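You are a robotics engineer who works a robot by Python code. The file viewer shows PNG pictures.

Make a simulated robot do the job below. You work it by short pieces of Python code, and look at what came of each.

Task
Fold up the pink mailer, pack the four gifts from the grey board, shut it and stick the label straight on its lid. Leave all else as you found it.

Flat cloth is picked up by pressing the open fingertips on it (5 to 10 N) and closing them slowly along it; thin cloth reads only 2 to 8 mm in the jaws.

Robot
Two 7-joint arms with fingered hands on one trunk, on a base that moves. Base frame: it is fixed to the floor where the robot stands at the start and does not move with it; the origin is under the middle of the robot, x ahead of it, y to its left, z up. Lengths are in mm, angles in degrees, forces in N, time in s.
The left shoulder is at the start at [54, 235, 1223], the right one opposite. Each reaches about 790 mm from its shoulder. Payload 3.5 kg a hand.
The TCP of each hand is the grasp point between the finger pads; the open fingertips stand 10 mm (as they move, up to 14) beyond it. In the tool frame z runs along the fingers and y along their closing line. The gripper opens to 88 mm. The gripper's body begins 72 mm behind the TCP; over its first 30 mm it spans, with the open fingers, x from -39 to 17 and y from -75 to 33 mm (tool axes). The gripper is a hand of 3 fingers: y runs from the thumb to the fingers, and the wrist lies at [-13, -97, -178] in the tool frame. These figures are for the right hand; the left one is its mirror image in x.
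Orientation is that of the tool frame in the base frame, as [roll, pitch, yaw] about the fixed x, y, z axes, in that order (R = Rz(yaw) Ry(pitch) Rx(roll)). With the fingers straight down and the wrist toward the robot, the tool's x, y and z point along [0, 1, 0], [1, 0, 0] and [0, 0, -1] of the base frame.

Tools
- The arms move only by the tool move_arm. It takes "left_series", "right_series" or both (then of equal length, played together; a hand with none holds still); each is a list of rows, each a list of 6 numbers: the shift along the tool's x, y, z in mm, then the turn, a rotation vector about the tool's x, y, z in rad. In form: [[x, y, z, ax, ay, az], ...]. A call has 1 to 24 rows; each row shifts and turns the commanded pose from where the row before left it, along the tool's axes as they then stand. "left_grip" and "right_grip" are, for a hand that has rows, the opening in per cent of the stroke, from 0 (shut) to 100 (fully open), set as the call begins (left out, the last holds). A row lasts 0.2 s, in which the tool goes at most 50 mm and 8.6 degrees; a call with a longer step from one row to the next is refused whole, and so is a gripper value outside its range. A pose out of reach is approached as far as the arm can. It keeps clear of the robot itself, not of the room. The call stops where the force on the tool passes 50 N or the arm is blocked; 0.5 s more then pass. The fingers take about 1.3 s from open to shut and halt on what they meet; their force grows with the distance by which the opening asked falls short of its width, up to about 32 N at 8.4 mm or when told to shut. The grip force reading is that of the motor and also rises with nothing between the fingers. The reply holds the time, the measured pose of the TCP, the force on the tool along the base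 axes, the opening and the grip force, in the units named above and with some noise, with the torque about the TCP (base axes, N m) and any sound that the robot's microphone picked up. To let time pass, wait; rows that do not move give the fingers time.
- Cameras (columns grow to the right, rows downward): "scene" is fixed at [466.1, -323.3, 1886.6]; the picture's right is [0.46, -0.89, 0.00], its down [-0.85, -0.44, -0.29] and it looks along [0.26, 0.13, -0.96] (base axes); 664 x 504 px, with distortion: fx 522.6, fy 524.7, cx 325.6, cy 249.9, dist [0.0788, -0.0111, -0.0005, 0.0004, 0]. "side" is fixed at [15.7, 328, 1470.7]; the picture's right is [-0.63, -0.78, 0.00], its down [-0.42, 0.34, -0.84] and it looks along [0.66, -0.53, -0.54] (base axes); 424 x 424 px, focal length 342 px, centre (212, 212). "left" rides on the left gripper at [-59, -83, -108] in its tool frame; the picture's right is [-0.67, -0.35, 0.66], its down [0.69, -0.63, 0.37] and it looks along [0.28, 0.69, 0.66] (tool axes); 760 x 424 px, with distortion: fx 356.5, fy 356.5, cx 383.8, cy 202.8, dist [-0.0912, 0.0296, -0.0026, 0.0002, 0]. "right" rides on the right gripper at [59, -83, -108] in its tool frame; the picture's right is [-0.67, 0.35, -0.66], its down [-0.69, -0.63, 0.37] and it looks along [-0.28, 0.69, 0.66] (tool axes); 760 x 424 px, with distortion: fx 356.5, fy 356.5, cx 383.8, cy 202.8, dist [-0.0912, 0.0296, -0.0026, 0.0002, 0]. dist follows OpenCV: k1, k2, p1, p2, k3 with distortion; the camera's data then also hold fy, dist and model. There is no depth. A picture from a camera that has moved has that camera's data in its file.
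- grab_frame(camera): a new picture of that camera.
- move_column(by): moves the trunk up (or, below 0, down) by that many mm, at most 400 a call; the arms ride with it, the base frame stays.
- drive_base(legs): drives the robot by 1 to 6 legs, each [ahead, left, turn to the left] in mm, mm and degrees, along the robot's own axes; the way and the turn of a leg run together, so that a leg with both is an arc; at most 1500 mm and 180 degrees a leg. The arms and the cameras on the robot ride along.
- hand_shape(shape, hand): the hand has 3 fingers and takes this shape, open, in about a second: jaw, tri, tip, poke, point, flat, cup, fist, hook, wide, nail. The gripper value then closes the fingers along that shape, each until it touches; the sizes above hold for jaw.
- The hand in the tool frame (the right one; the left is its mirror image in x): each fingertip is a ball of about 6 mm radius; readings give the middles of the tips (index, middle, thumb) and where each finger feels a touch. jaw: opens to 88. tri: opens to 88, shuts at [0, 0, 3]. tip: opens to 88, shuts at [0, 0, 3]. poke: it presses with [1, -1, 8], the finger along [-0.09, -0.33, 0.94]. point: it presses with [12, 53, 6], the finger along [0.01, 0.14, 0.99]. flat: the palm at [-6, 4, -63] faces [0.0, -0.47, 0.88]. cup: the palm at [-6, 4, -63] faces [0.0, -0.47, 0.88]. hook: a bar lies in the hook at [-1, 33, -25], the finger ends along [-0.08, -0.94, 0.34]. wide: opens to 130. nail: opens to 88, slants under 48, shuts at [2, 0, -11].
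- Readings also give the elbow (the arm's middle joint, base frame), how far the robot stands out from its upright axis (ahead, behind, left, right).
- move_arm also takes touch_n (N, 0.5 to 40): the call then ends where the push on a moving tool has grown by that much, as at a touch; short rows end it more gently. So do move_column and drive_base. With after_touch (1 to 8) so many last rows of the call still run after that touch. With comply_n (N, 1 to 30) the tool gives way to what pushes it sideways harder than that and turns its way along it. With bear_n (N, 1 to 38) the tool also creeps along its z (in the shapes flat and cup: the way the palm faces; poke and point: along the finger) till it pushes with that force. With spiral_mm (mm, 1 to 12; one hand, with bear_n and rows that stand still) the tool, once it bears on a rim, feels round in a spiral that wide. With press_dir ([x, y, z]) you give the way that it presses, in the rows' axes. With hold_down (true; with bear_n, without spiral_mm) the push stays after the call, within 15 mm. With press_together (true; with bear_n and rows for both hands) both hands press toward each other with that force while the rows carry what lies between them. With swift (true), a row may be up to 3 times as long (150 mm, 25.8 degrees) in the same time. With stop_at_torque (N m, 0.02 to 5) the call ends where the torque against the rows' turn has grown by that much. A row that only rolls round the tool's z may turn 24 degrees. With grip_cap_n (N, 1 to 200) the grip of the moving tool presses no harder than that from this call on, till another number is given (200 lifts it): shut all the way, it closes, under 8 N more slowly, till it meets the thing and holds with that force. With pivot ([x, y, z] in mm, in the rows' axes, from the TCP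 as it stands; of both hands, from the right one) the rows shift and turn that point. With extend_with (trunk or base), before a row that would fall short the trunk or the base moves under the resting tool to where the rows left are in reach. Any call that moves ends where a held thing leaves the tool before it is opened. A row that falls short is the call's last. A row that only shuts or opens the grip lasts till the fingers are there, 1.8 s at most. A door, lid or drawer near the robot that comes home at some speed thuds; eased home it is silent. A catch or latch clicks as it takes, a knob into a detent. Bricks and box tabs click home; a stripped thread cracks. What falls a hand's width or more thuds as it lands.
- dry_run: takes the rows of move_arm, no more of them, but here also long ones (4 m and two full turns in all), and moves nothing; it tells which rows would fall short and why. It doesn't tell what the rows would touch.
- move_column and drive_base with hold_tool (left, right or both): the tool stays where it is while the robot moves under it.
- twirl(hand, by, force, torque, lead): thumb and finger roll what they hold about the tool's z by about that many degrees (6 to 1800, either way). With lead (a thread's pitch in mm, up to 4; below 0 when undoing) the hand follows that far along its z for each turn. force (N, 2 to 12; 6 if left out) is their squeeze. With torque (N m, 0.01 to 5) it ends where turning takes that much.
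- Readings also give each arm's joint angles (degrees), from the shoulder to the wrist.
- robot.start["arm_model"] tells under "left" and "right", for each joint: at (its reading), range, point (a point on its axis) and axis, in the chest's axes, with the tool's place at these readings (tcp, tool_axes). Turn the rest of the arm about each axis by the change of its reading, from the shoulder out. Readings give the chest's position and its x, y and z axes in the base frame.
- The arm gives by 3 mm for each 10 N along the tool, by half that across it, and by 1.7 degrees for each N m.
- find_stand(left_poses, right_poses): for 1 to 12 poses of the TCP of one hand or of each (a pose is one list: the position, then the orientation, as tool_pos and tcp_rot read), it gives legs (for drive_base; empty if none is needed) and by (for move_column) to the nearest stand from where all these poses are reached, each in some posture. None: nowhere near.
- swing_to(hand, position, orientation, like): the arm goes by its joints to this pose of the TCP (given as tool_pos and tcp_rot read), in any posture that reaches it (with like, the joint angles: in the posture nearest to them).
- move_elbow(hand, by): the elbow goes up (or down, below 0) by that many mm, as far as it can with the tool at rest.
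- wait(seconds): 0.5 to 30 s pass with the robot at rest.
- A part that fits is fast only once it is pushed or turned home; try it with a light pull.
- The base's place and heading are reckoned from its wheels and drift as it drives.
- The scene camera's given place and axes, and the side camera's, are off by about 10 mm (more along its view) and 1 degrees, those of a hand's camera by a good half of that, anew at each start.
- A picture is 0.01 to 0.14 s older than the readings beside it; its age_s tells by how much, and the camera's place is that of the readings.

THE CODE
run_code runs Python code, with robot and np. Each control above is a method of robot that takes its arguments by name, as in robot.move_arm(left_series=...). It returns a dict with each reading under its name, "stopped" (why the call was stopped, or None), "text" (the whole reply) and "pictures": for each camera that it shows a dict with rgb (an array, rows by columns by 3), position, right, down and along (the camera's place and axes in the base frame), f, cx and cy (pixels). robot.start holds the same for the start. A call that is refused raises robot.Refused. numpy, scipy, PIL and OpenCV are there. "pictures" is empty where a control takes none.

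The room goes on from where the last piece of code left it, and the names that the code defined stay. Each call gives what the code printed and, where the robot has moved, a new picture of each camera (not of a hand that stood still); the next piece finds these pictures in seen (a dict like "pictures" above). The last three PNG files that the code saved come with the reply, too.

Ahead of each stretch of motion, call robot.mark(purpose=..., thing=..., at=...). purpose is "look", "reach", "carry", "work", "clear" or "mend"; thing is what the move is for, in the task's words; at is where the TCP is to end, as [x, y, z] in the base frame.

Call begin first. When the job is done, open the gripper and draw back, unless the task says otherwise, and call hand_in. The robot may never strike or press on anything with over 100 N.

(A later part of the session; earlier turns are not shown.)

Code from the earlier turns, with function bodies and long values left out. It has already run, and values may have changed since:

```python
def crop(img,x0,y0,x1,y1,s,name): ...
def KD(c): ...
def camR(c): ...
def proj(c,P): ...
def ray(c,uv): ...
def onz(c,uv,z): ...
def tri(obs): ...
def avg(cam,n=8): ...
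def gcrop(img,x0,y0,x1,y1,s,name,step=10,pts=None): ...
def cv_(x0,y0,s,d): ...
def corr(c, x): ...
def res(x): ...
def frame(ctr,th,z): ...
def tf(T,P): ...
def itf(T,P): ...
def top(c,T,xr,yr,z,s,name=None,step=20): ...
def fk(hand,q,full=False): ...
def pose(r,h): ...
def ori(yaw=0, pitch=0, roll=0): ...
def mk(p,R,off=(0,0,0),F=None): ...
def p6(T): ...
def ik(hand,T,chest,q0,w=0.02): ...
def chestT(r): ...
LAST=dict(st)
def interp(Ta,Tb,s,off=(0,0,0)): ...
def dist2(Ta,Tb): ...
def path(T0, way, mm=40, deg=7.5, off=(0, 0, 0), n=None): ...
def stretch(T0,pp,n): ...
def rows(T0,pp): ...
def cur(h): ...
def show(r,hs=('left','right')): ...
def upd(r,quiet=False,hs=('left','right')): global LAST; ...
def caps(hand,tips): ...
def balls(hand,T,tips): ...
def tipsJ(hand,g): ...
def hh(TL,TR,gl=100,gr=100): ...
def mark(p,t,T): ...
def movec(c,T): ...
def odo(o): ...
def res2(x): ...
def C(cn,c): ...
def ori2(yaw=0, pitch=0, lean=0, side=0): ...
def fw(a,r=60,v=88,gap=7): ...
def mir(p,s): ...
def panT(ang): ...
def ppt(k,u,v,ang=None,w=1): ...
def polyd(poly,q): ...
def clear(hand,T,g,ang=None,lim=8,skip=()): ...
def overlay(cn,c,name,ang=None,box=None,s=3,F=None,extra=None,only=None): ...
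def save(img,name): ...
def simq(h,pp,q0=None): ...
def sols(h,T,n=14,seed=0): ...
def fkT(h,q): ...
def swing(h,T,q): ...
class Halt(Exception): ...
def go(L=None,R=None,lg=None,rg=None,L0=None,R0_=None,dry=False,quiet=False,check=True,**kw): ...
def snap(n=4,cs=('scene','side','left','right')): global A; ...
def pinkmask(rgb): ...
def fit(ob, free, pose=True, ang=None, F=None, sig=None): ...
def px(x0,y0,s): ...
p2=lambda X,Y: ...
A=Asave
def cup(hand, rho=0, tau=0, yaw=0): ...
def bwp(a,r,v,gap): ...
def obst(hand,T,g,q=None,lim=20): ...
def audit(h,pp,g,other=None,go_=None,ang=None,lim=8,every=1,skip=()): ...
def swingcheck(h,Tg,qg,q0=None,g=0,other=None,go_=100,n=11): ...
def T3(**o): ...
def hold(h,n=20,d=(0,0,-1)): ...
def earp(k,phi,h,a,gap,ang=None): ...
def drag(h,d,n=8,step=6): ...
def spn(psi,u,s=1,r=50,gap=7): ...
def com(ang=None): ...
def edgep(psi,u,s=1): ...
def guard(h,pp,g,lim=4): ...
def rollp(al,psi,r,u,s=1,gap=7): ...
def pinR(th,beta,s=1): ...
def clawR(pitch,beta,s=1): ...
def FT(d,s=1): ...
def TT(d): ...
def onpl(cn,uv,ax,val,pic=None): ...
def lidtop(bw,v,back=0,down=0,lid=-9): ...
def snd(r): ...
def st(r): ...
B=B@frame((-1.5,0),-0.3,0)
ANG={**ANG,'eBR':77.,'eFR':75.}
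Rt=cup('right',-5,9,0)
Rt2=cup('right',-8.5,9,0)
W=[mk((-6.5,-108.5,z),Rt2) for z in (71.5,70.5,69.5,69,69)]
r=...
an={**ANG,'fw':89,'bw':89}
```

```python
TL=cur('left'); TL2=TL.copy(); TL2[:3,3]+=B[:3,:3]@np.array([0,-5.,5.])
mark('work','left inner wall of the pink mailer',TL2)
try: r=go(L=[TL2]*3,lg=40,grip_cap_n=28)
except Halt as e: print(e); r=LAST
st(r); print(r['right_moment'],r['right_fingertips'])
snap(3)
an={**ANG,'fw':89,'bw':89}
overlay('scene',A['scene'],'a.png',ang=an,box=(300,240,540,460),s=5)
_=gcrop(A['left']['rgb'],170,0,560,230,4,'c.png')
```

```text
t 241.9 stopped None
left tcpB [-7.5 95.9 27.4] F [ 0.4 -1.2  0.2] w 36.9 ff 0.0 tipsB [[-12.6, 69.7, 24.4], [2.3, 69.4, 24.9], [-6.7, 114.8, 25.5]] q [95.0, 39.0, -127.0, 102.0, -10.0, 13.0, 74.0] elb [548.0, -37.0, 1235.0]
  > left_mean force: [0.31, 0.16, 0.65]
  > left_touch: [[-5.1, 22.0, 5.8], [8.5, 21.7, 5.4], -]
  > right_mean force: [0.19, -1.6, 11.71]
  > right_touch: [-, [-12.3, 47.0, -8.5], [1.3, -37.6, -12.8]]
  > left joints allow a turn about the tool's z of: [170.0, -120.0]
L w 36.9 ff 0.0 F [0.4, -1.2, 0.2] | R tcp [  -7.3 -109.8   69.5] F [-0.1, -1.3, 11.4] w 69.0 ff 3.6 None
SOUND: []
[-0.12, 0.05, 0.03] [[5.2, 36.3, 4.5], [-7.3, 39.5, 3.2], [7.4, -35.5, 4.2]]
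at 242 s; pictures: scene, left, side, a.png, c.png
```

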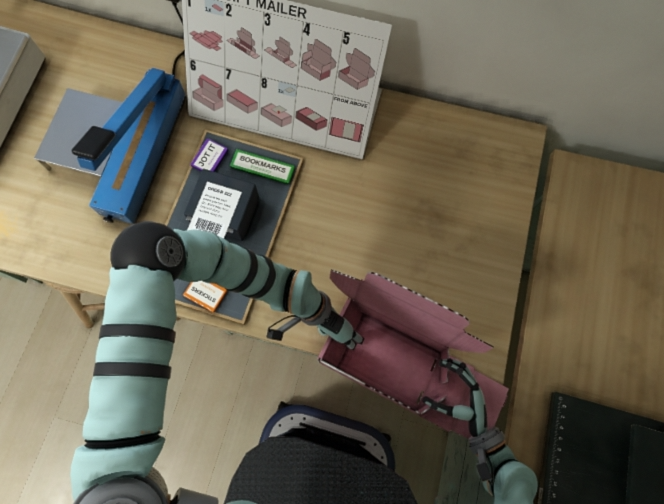

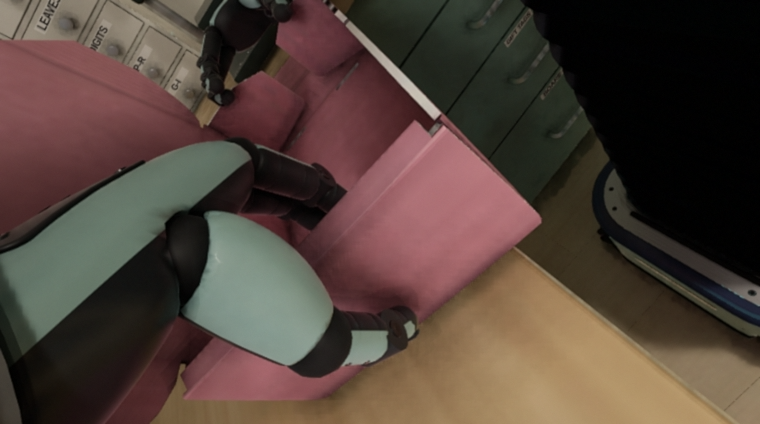

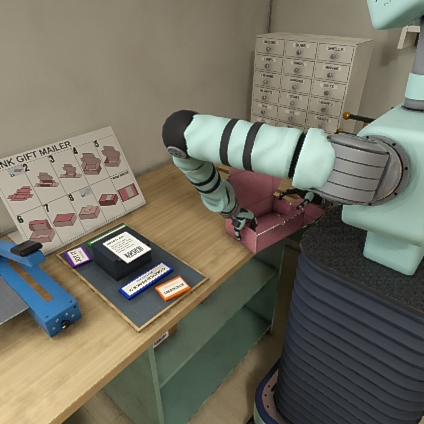

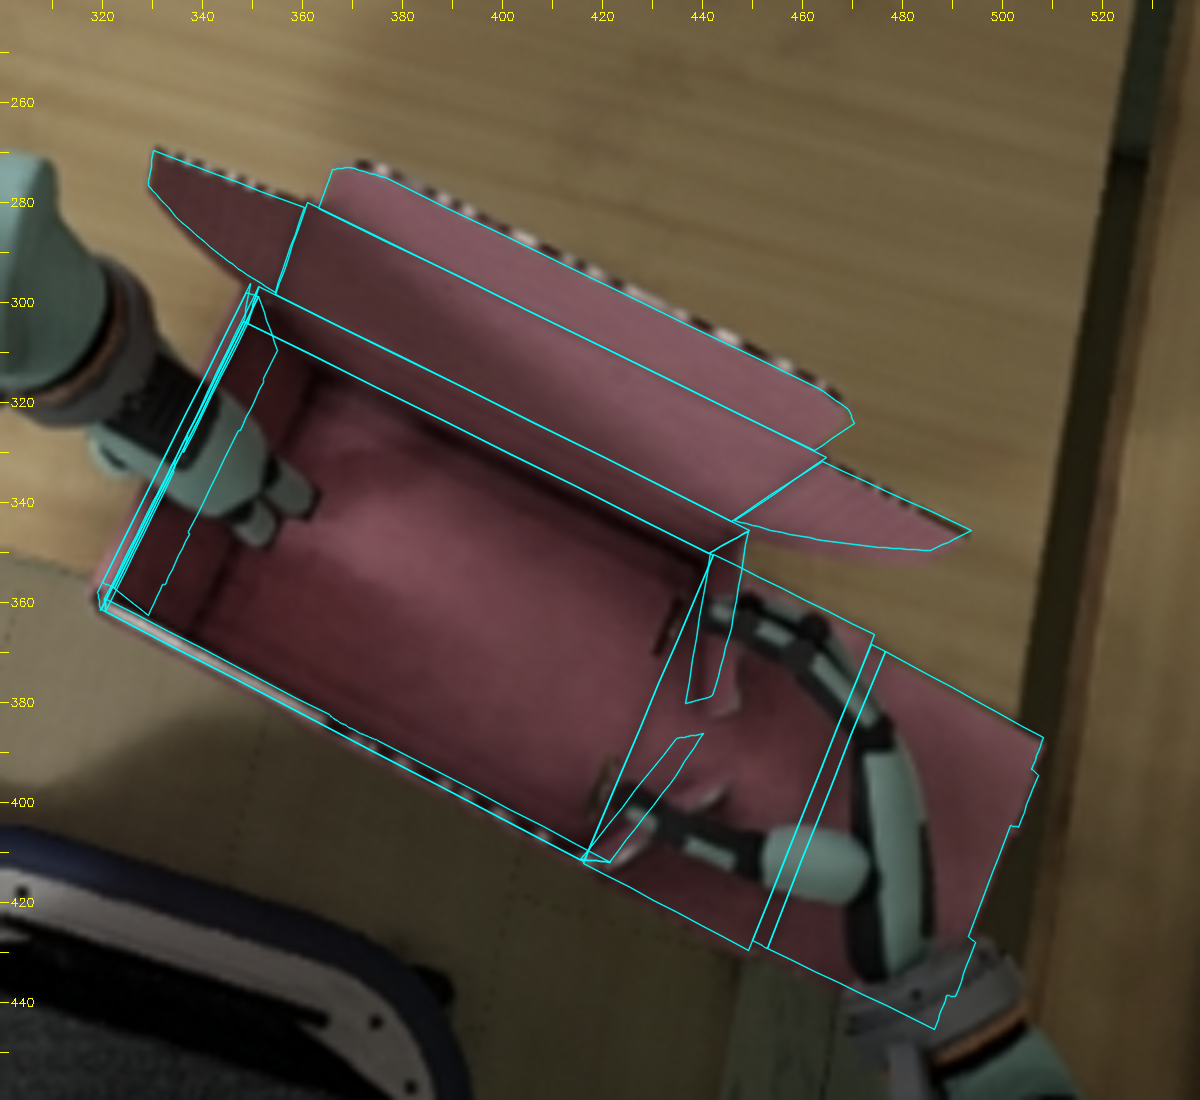

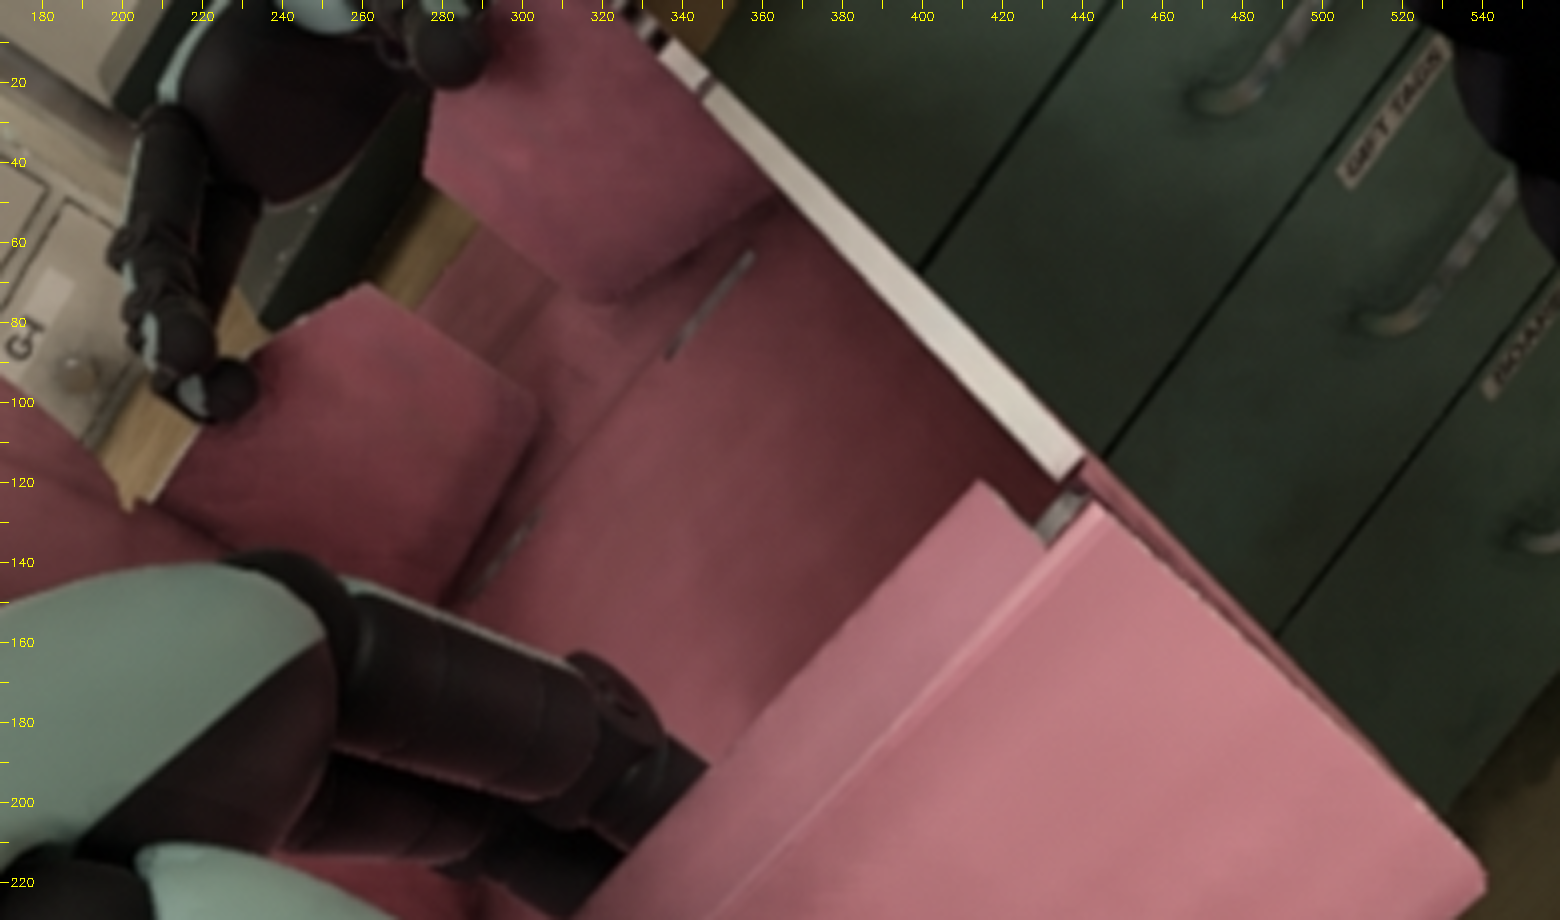

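```python
W=[mk((-6,v,z),clawR(pi,0)) for v,z,pi in [(99,26,1),(102.5,25,0.5),(104,24,0),(104,24,0),(104,24,0)]]
mark('work','left inner wall of the pink mailer',W[-1])
try: r=go(L=W,lg=0,grip_cap_n=28)
except Halt as e: print(e); r=LAST
st(r); print(r['text'][-600:])
snap(3)
an={**ANG,'fw':88,'bw':88,'oL':90,'sL':90,'iL':90}
overlay('scene',A['scene'],'a.png',ang=an,box=(300,240,540,460),s=5)
gcrop(A['right']['rgb'],80,220,340,424,5,'b.png')
_=gcrop(A['left']['rgb'],170,0,560,230,4,'c.png')
```

```text
t 243.4 stopped None
left tcpB [ -4.7 104.6  22.3] F [-0.4  0.4 -0.4] w 26.1 ff 10.1 tipsB [[-9.9, 78.1, 19.5], [4.8, 76.6, 19.0], [-4.3, 114.7, 19.0]] q [95.0, 38.0, -128.0, 100.0, -10.0, 14.0, 73.0] elb [548.0, -37.0, 1235.0]
  > left_mean force: [-0.26, -0.34, 0.73]
  > left_touch: [[-4.9, 21.9, 4.6], [9.9, 23.1, 5.1], [0.1, -4.0, 2.8]]
  > right_mean force: [0.3, -1.56, 11.36]
  > right_touch: [-, [-12.5, 47.8, -7.4], [1.1, -37.8, -12.7]]
  > left joints allow a turn about the tool's z of: [180.0, -120.0]
L w 26.1 ff 10.1 F [-0.4, 0.4, -0.4] | R tcp [  -7.2 -109.8   69.4] F [-0.1, -1.7, 12.2] w 69.0 ff 3.0 None
SOUND: []
finger_force: 3.0
right_shape: jaw
right_fingertips: [[5.2, 36.3, 4.5], [-7.3, 39.5, 3.2], [7.4, -35.5, 4.2]]
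right_touch: [-, [-12.5, 47.8, -7.4], [1.1, -37.8, -12.7]]
right_joint angles: [-18.4, 28.0, -14.6, 109.5, 135.0, -31.7, -23.4]
right_elbow: [269.9, -788.8, 948.7]
left joints allow a turn about the tool's z of: [180.0, -120.0]
trunk travel left (down, up): [-284.0, 171.0]
robot x, y, heading: [262.0, -410.4, 10.2]
stands out: [451.0, 261.0, 386.0, 442.0]
chest position: [258.1, -412.0, 1207.7]
chest axes: [[0.9804, 0.1803, -0.0795], [-0.1809, 0.9835, 0.0004], [0.0783, 0.0139, 0.9968]]
at 243 s; pictures: scene, left, side, a.png, b.png, c.png
```

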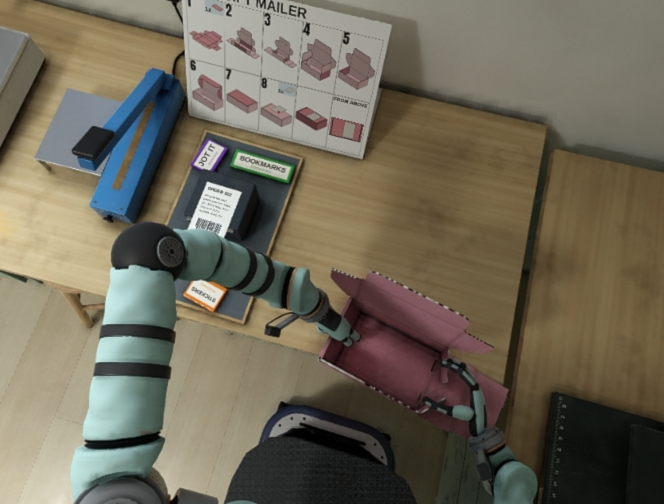

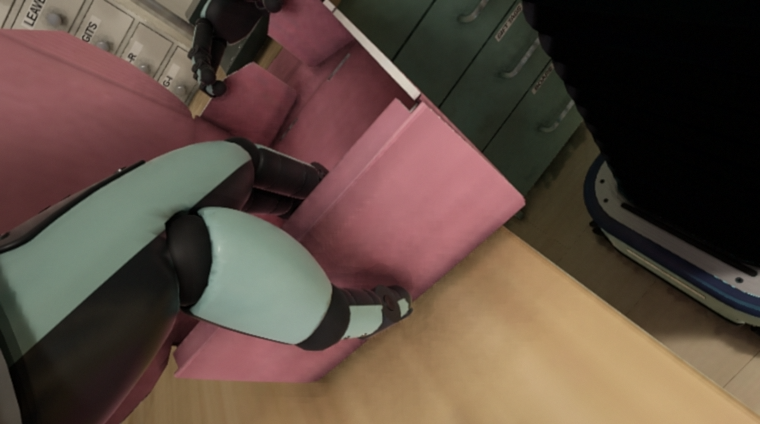

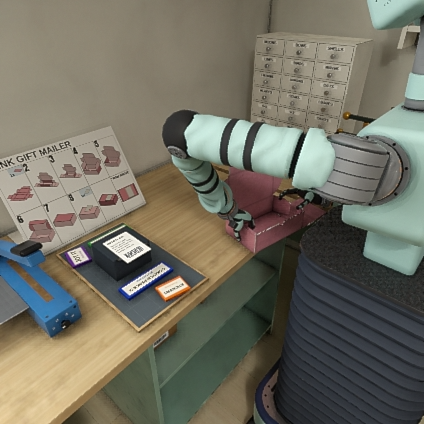

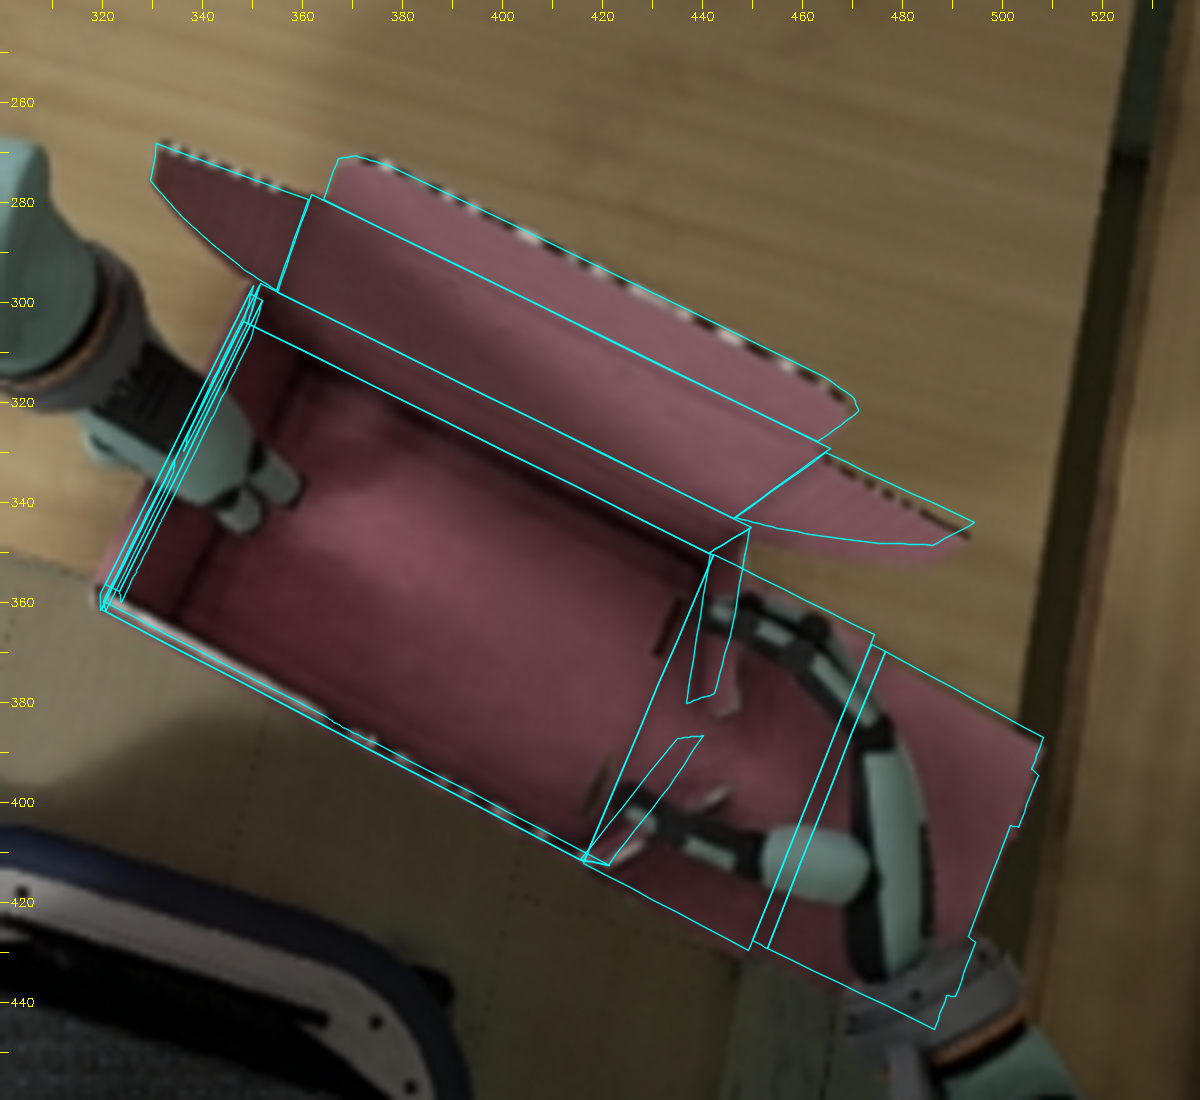

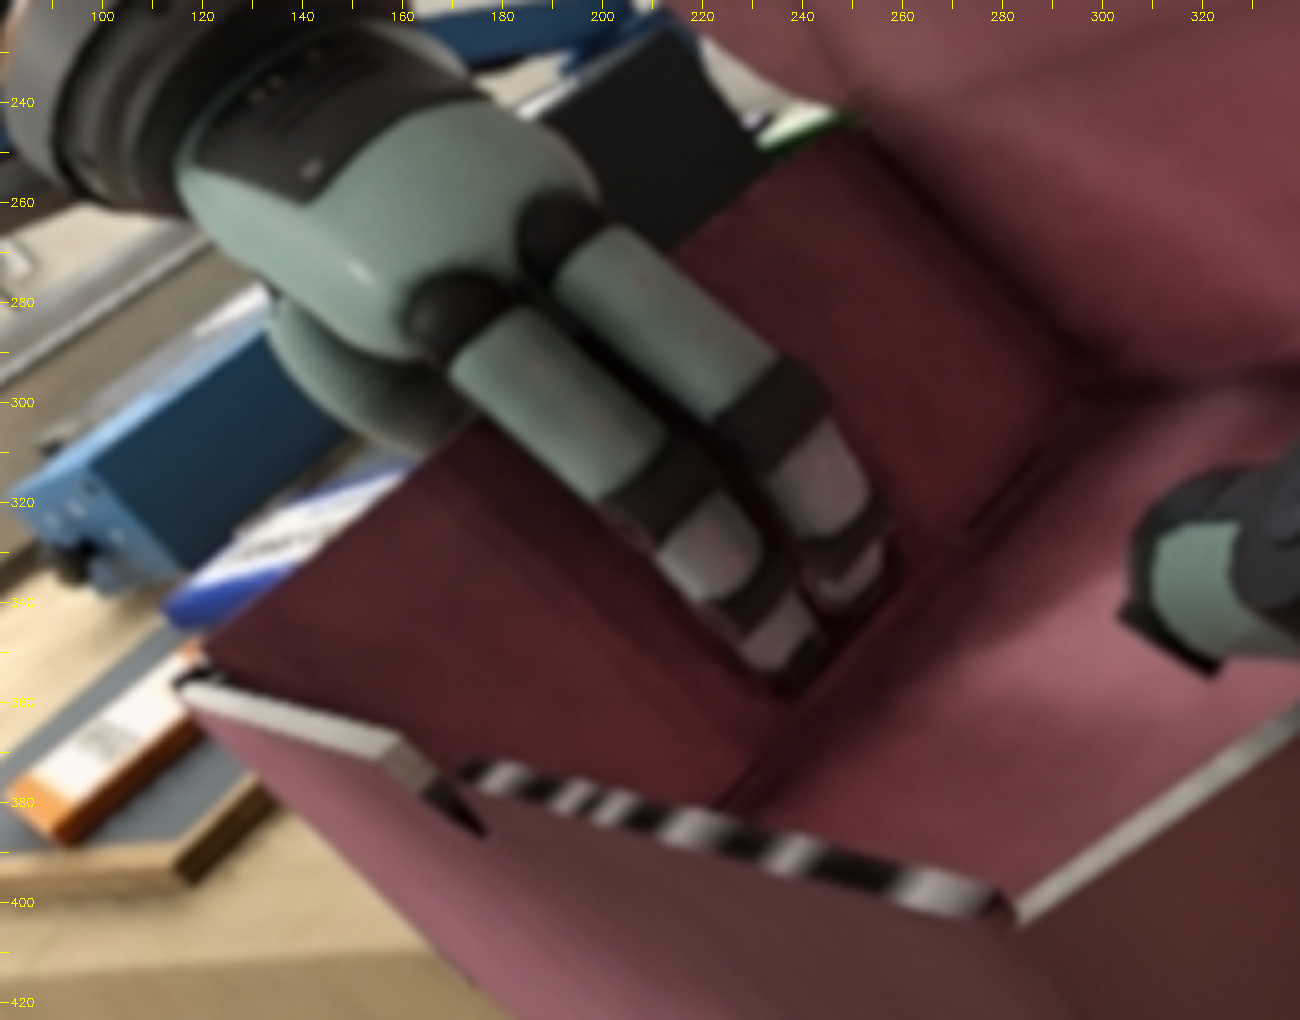

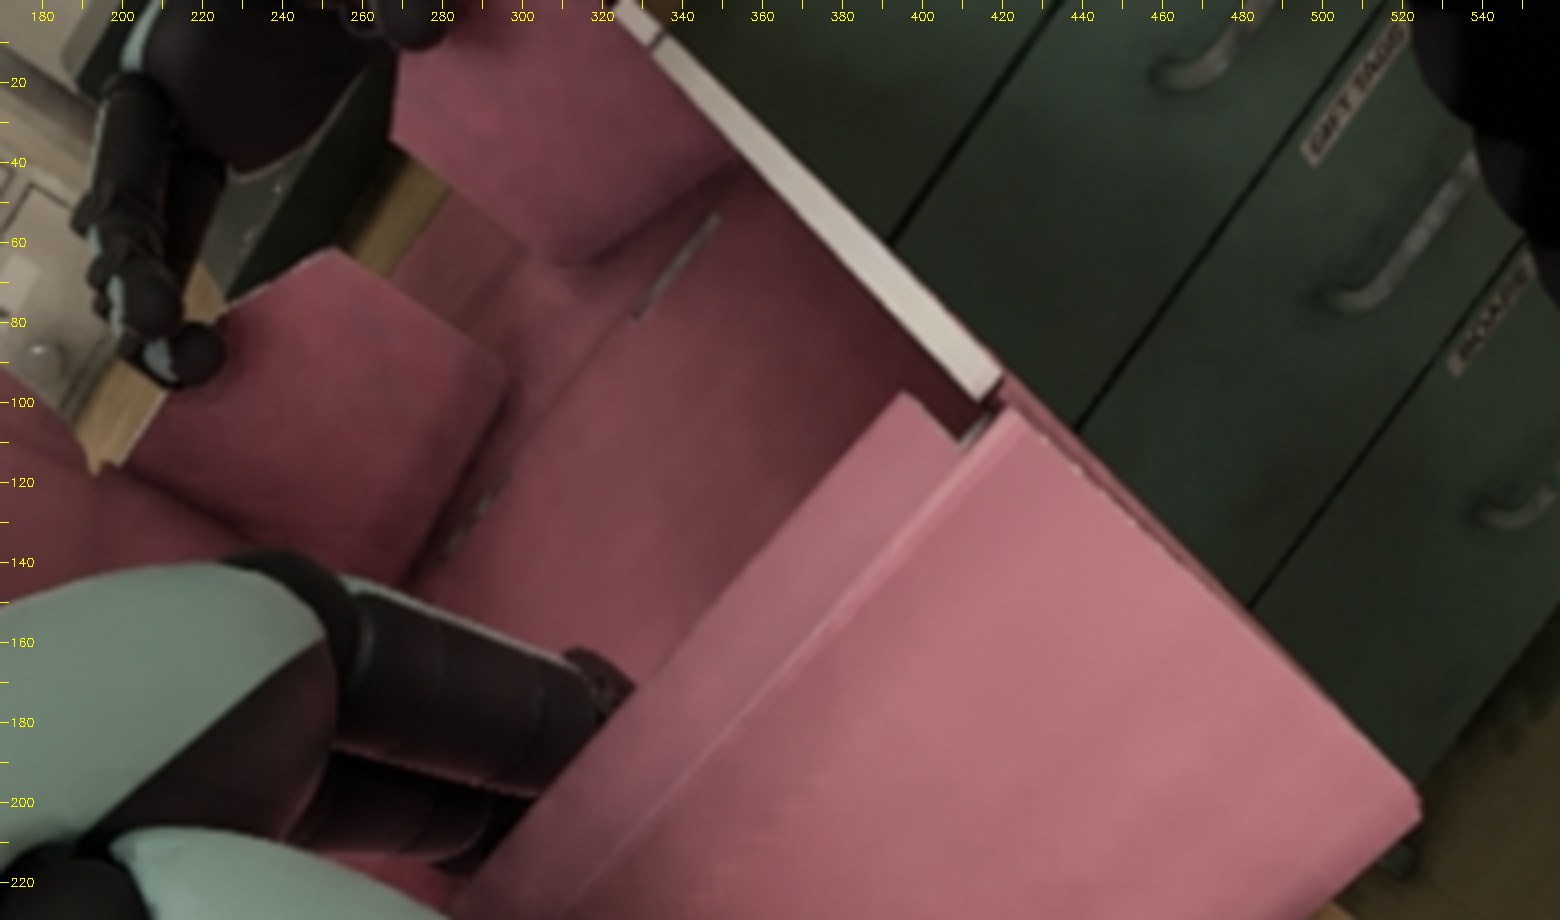

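```python
r=robot.move_arm(left_series=[[0]*6]*5,left_grip=0); upd(r,hs=('left',)); st(r)
snap(3)
gcrop(A['right']['rgb'],80,220,340,424,5,'b.png')
_=gcrop(A['left']['rgb'],170,0,560,230,4,'c.png')
```

```text
t 244.6 stopped None
left tcpB [ -4.3 108.2  23.3] F [ 0.4  6.9 -0.8] w 14.6 ff 28.3 tipsB [[-8.8, 93.9, 21.1], [4.9, 91.2, 23.0], [-4.0, 107.7, 23.5]] q [95.0, 39.0, -128.0, 100.0, -11.0, 14.0, 73.0] elb [545.0, -38.0, 1235.0]
  > left_mean force: [0.18, 5.73, 0.06]
  > left_touch: [[-4.9, 12.1, 1.9], [8.7, 13.0, 1.1], [-0.7, 2.5, -0.5]]
  > right_mean force: [0.52, -2.36, 11.98]
  > right_touch: [-, [-12.2, 47.2, -8.2], [-0.2, -37.8, -13.4]]
  > left joints allow a turn about the tool's z of: [180.0, -120.0]
L w 14.6 ff 28.3 F [0.4, 6.9, -0.8] | R tcp [  -6.8 -109.2   69.5] F [0.8, -2.1, 12.4] w 68.9 ff 3.8 None
SOUND: []
at 245 s; pictures: scene, left, side, b.png, c.png
```

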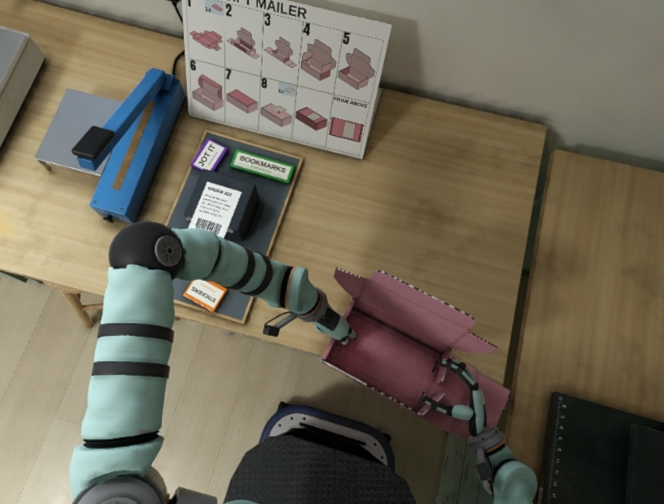

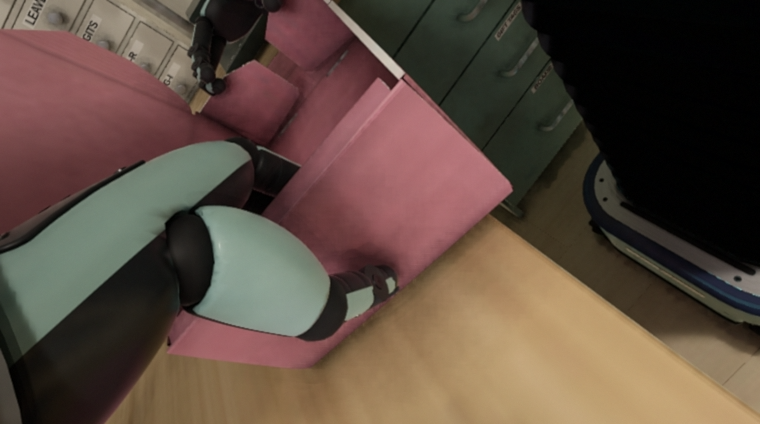

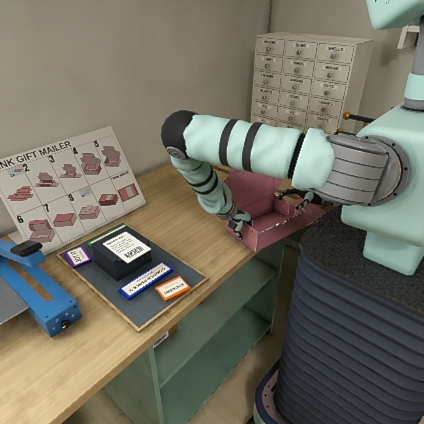

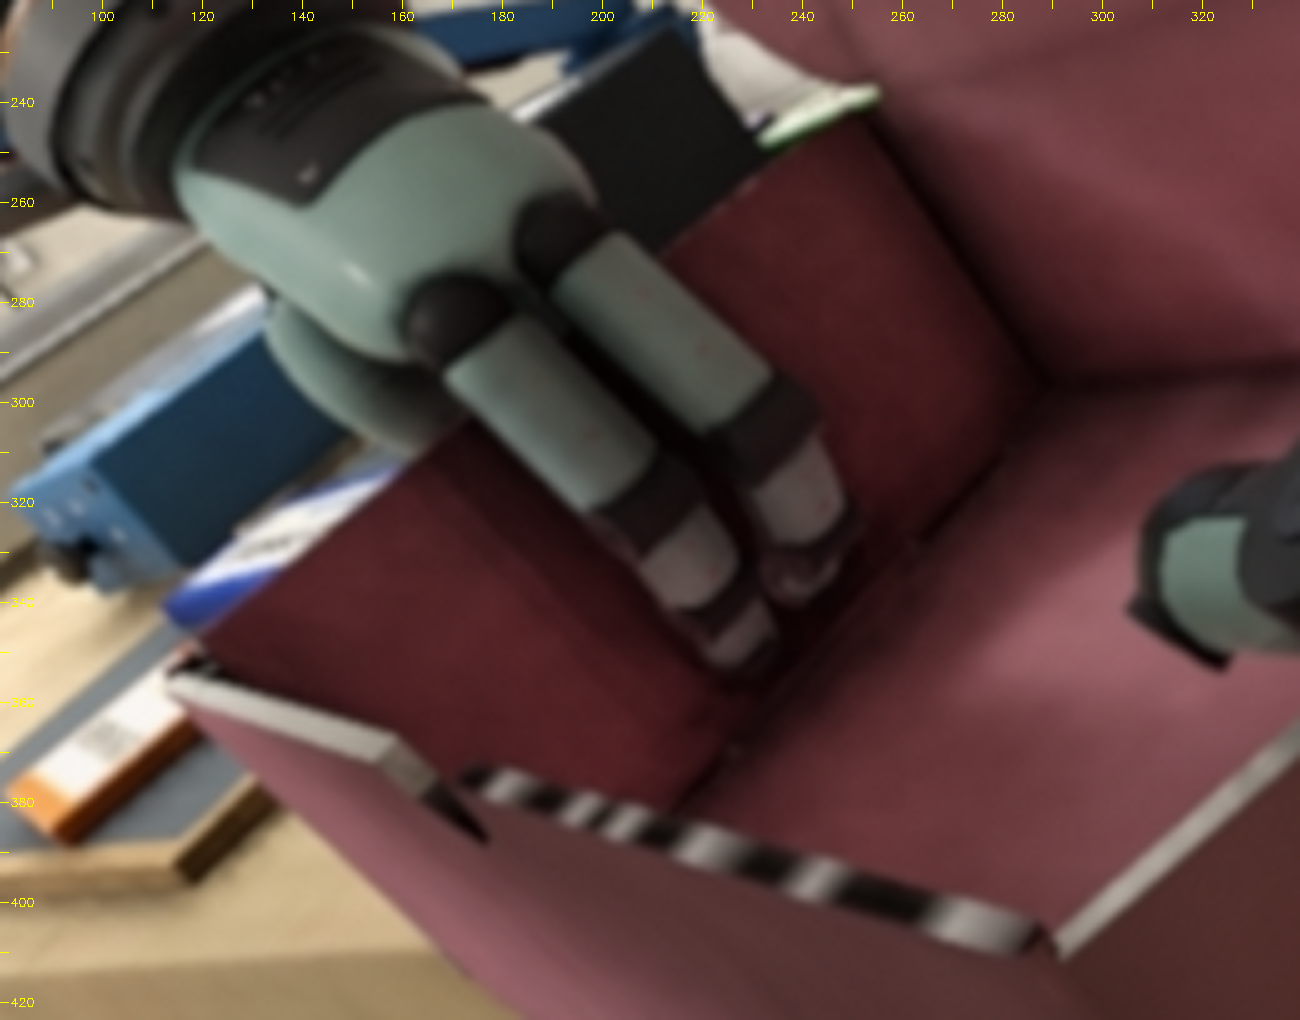

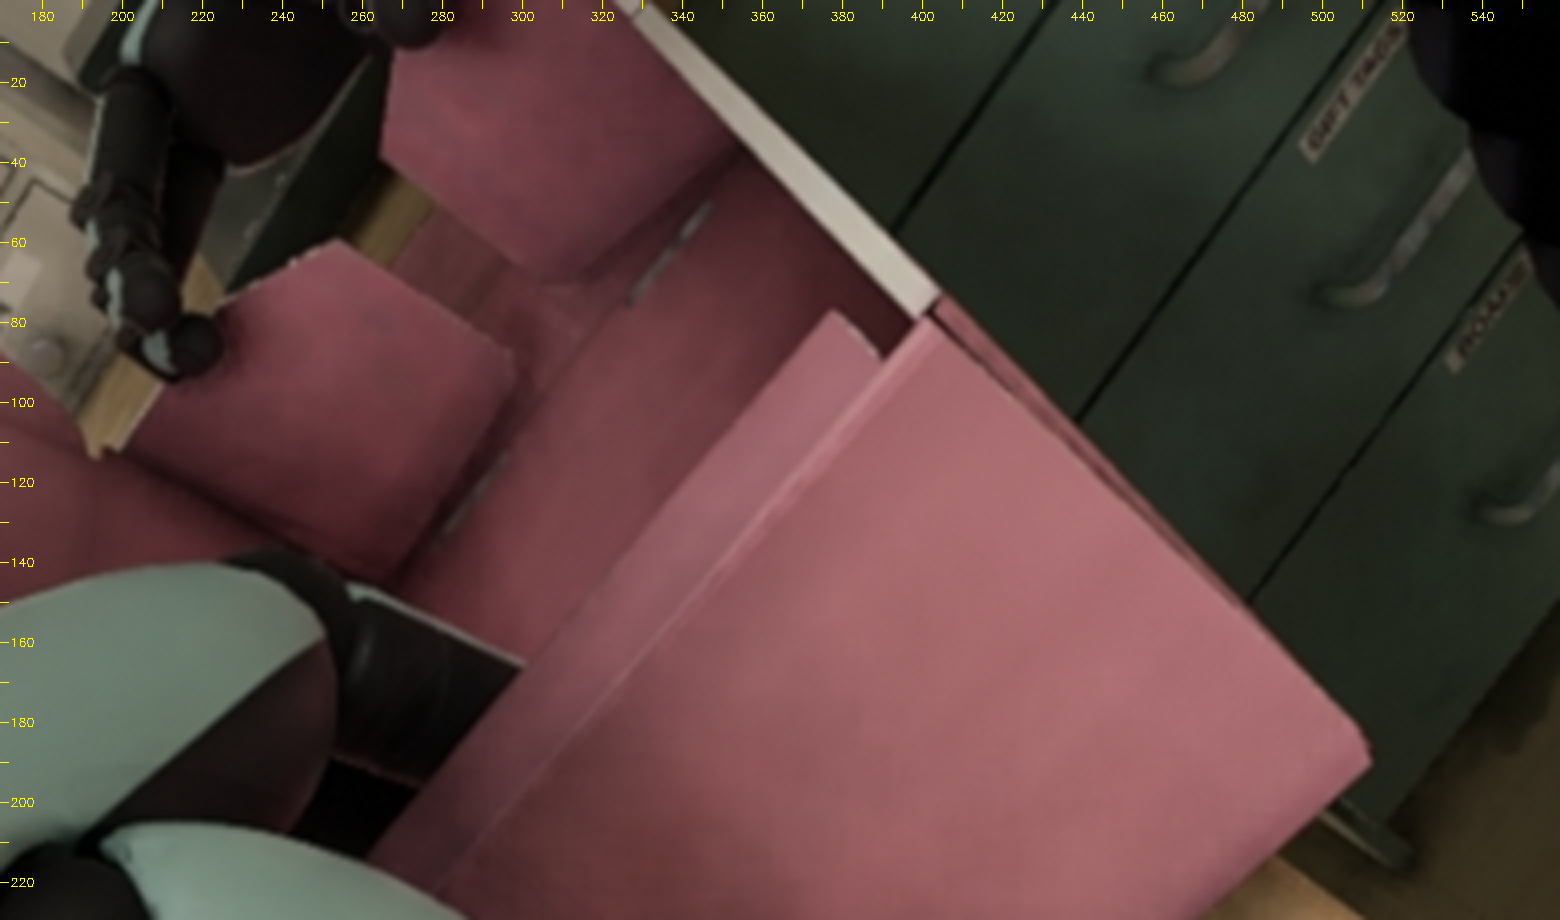

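```python
TL=cur('left'); TL0=TL.copy(); TL0[:3,3]+=B[:3,:3]@np.array([0,-2.,0])
T2=TL0.copy(); T2[:3,3]+=B[:3,:3]@np.array([0,-2.,-2])
mark('work','left side wall of the pink mailer',T2)
pd=[float(v) for v in TL[:3,:3].T@np.array([0,0,-1.])]
try: r=go(L=[T2]*5,L0=TL0,bear_n=25,press_dir=pd)
except Halt as e: print(e); r=LAST
st(r)
snap(3)
im=np.clip((A['right']['rgb']/255.)**0.6*255,0,255).astype(np.uint8)
gcrop(im,160,270,320,400,8,'b.png')
_=gcrop(A['left']['rgb'],170,0,560,230,4,'c.png')
```

```text
t 245.8 stopped None
left tcpB [ -5.2 106.8  16.4] F [ 0.9 13.2 25.2] w 14.9 ff 27.1 tipsB [[-9.7, 92.5, 14.3], [3.7, 90.8, 15.9], [-5.5, 107.5, 16.9]] q [94.0, 38.0, -127.0, 99.0, -11.0, 14.0, 73.0] elb [548.0, -37.0, 1228.0]
  > left_mean force: [0.88, 12.35, 21.59]
  > left_touch: [[-4.7, 12.0, 2.5], [9.7, 12.4, 1.4], [-0.5, 2.6, 0.2]]
  > right_mean force: [1.42, -2.15, 11.29]
  > right_touch: [-, [-12.2, 48.1, -8.3], [-0.4, -38.9, -12.5]]
  > left joints allow a turn about the tool's z of: [170.0, -160.0]
L w 14.9 ff 27.1 F [1.0, 13.2, 25.2] | R tcp [  -6.7 -107.7   70.5] F [1.3, -2.5, 10.9] w 69.4 ff 3.5 None
SOUND: []
at 246 s; pictures: scene, left, side, b.png, c.png
```

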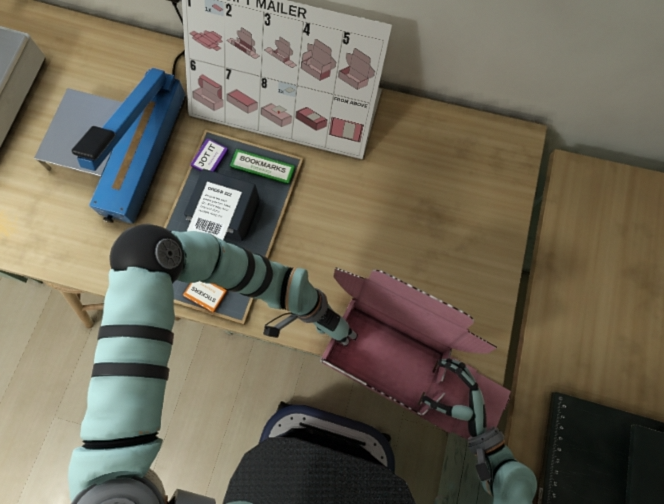

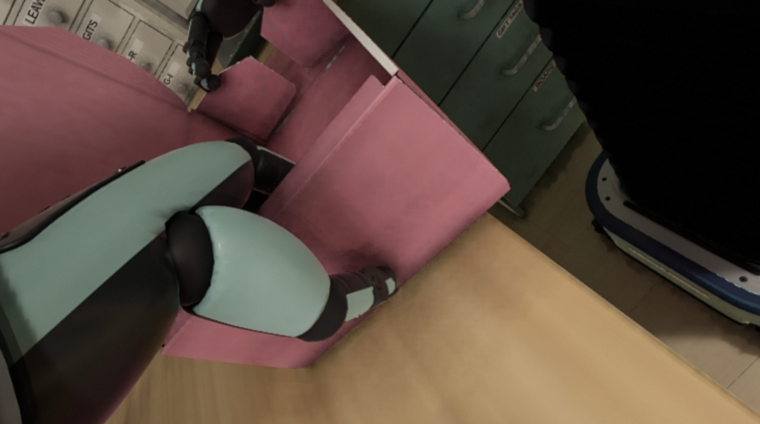

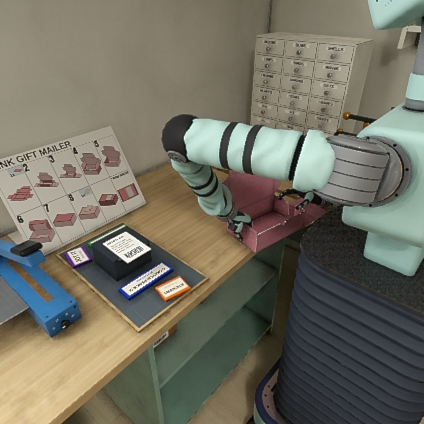

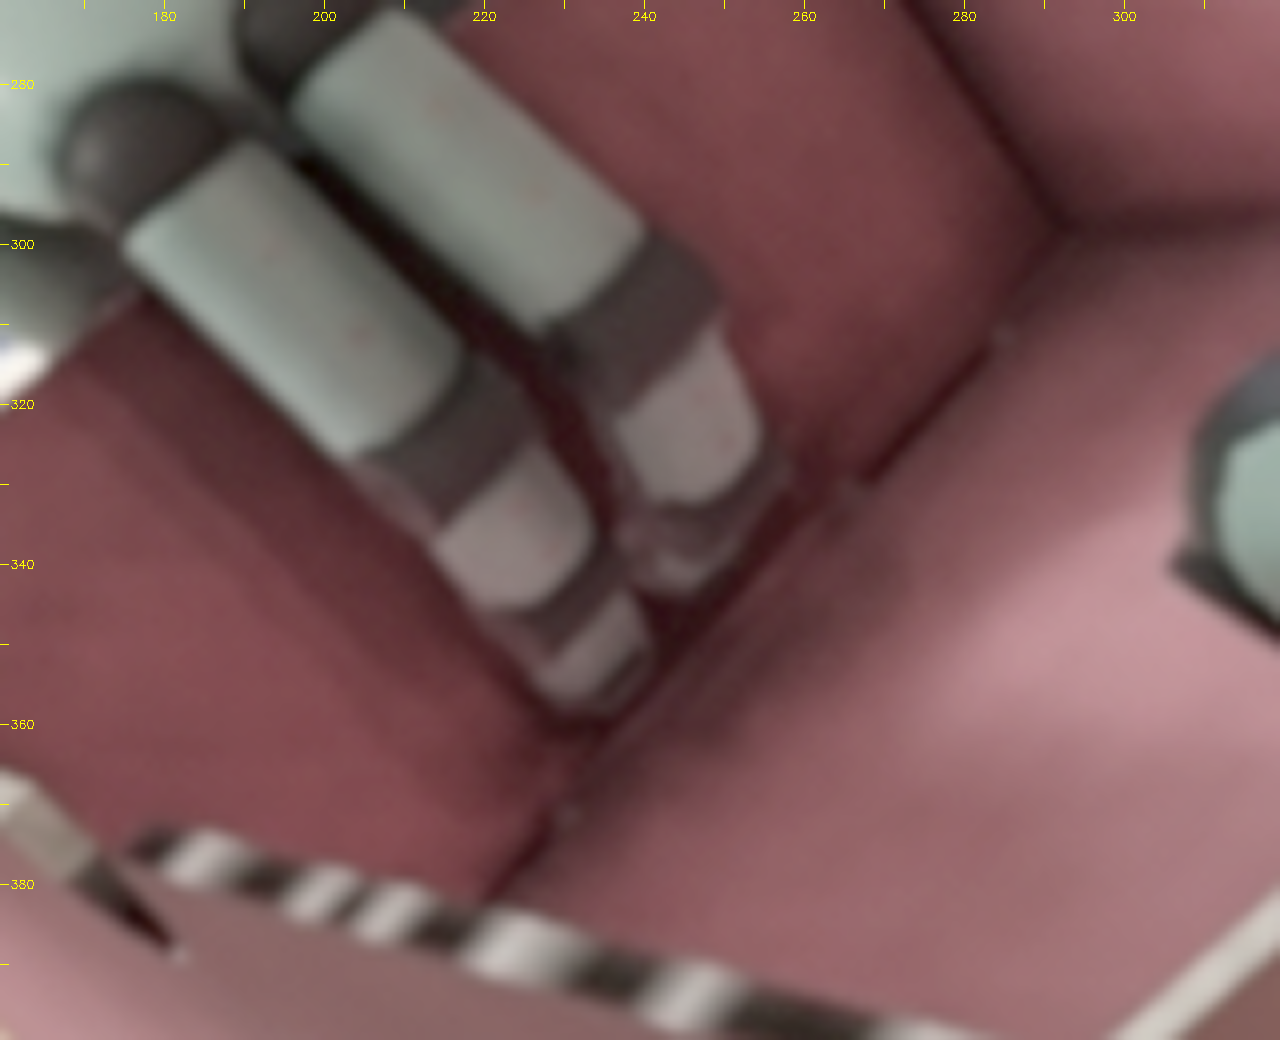

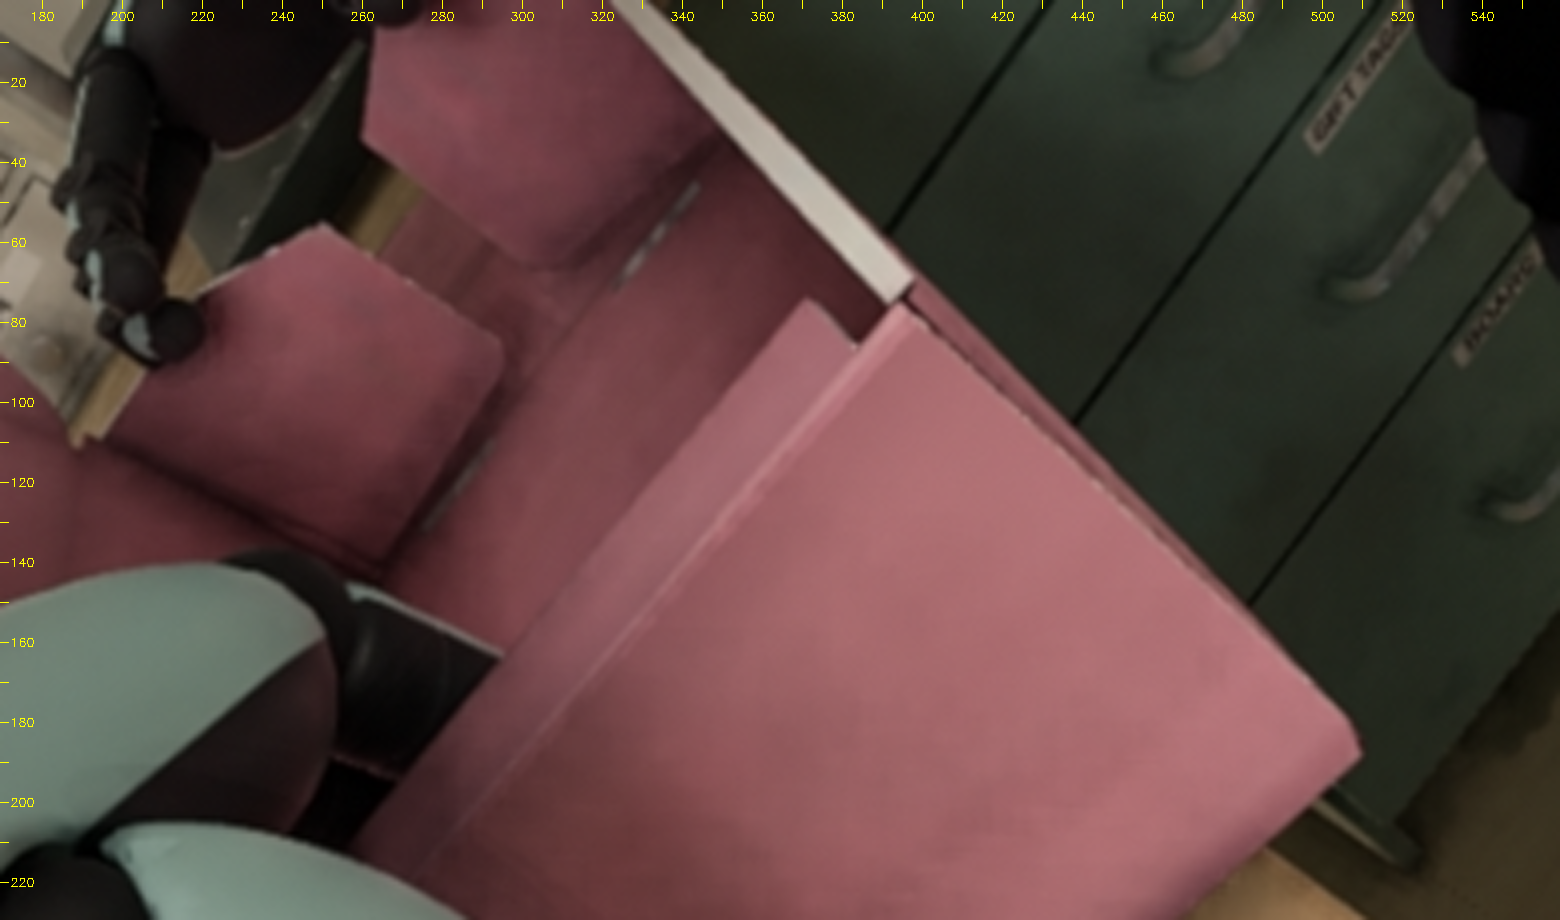

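```python
TL=cur('left')
def shiftB(T,d):
    T=T.copy(); T[:3,3]+=B[:3,:3]@np.array(d,float); return T
W=[shiftB(TL,(0,d,0)) for d in (2.5,5,7,9,11,11)]
mark('work','left inner wall of the pink mailer',W[-1])
try: r=go(L=W,bear_n=20,press_dir=pd)
except Halt as e: print(e); r=LAST
st(r)
snap(4)
im=np.clip((A['right']['rgb']/255.)**0.6*255,0,255).astype(np.uint8)
gcrop(im,160,270,320,400,8,'b.png')
_=gcrop(A['left']['rgb'],170,0,560,230,4,'c.png')
```

```text
t 247.3 stopped None
left tcpB [ -4.  111.   17.3] F [ 1.  -4.2 17.1] w 16.2 ff 28.3 tipsB [[-9.5, 92.9, 14.4], [6.1, 91.6, 16.6], [-4.1, 107.9, 18.3]] q [93.0, 40.0, -127.0, 99.0, -11.0, 15.0, 72.0] elb [543.0, -31.0, 1226.0]
  > left_touch: [[-5.0, 16.6, 2.6], [9.3, 15.6, 1.1], [0.5, 7.2, -0.4]]
  > right_touch: [-, [-11.3, 47.8, -8.2], [0.4, -37.9, -12.9]]
  > left joints allow a turn about the tool's z of: [180.0, -160.0]
L w 16.2 ff 28.3 F [1.0, -4.2, 17.1] | R tcp [  -7.  -108.5   69.6] F [0.5, -1.7, 10.8] w 69.4 ff 3.1 None
SOUND: []
at 247 s; pictures: scene, left, side, b.png, c.png
```

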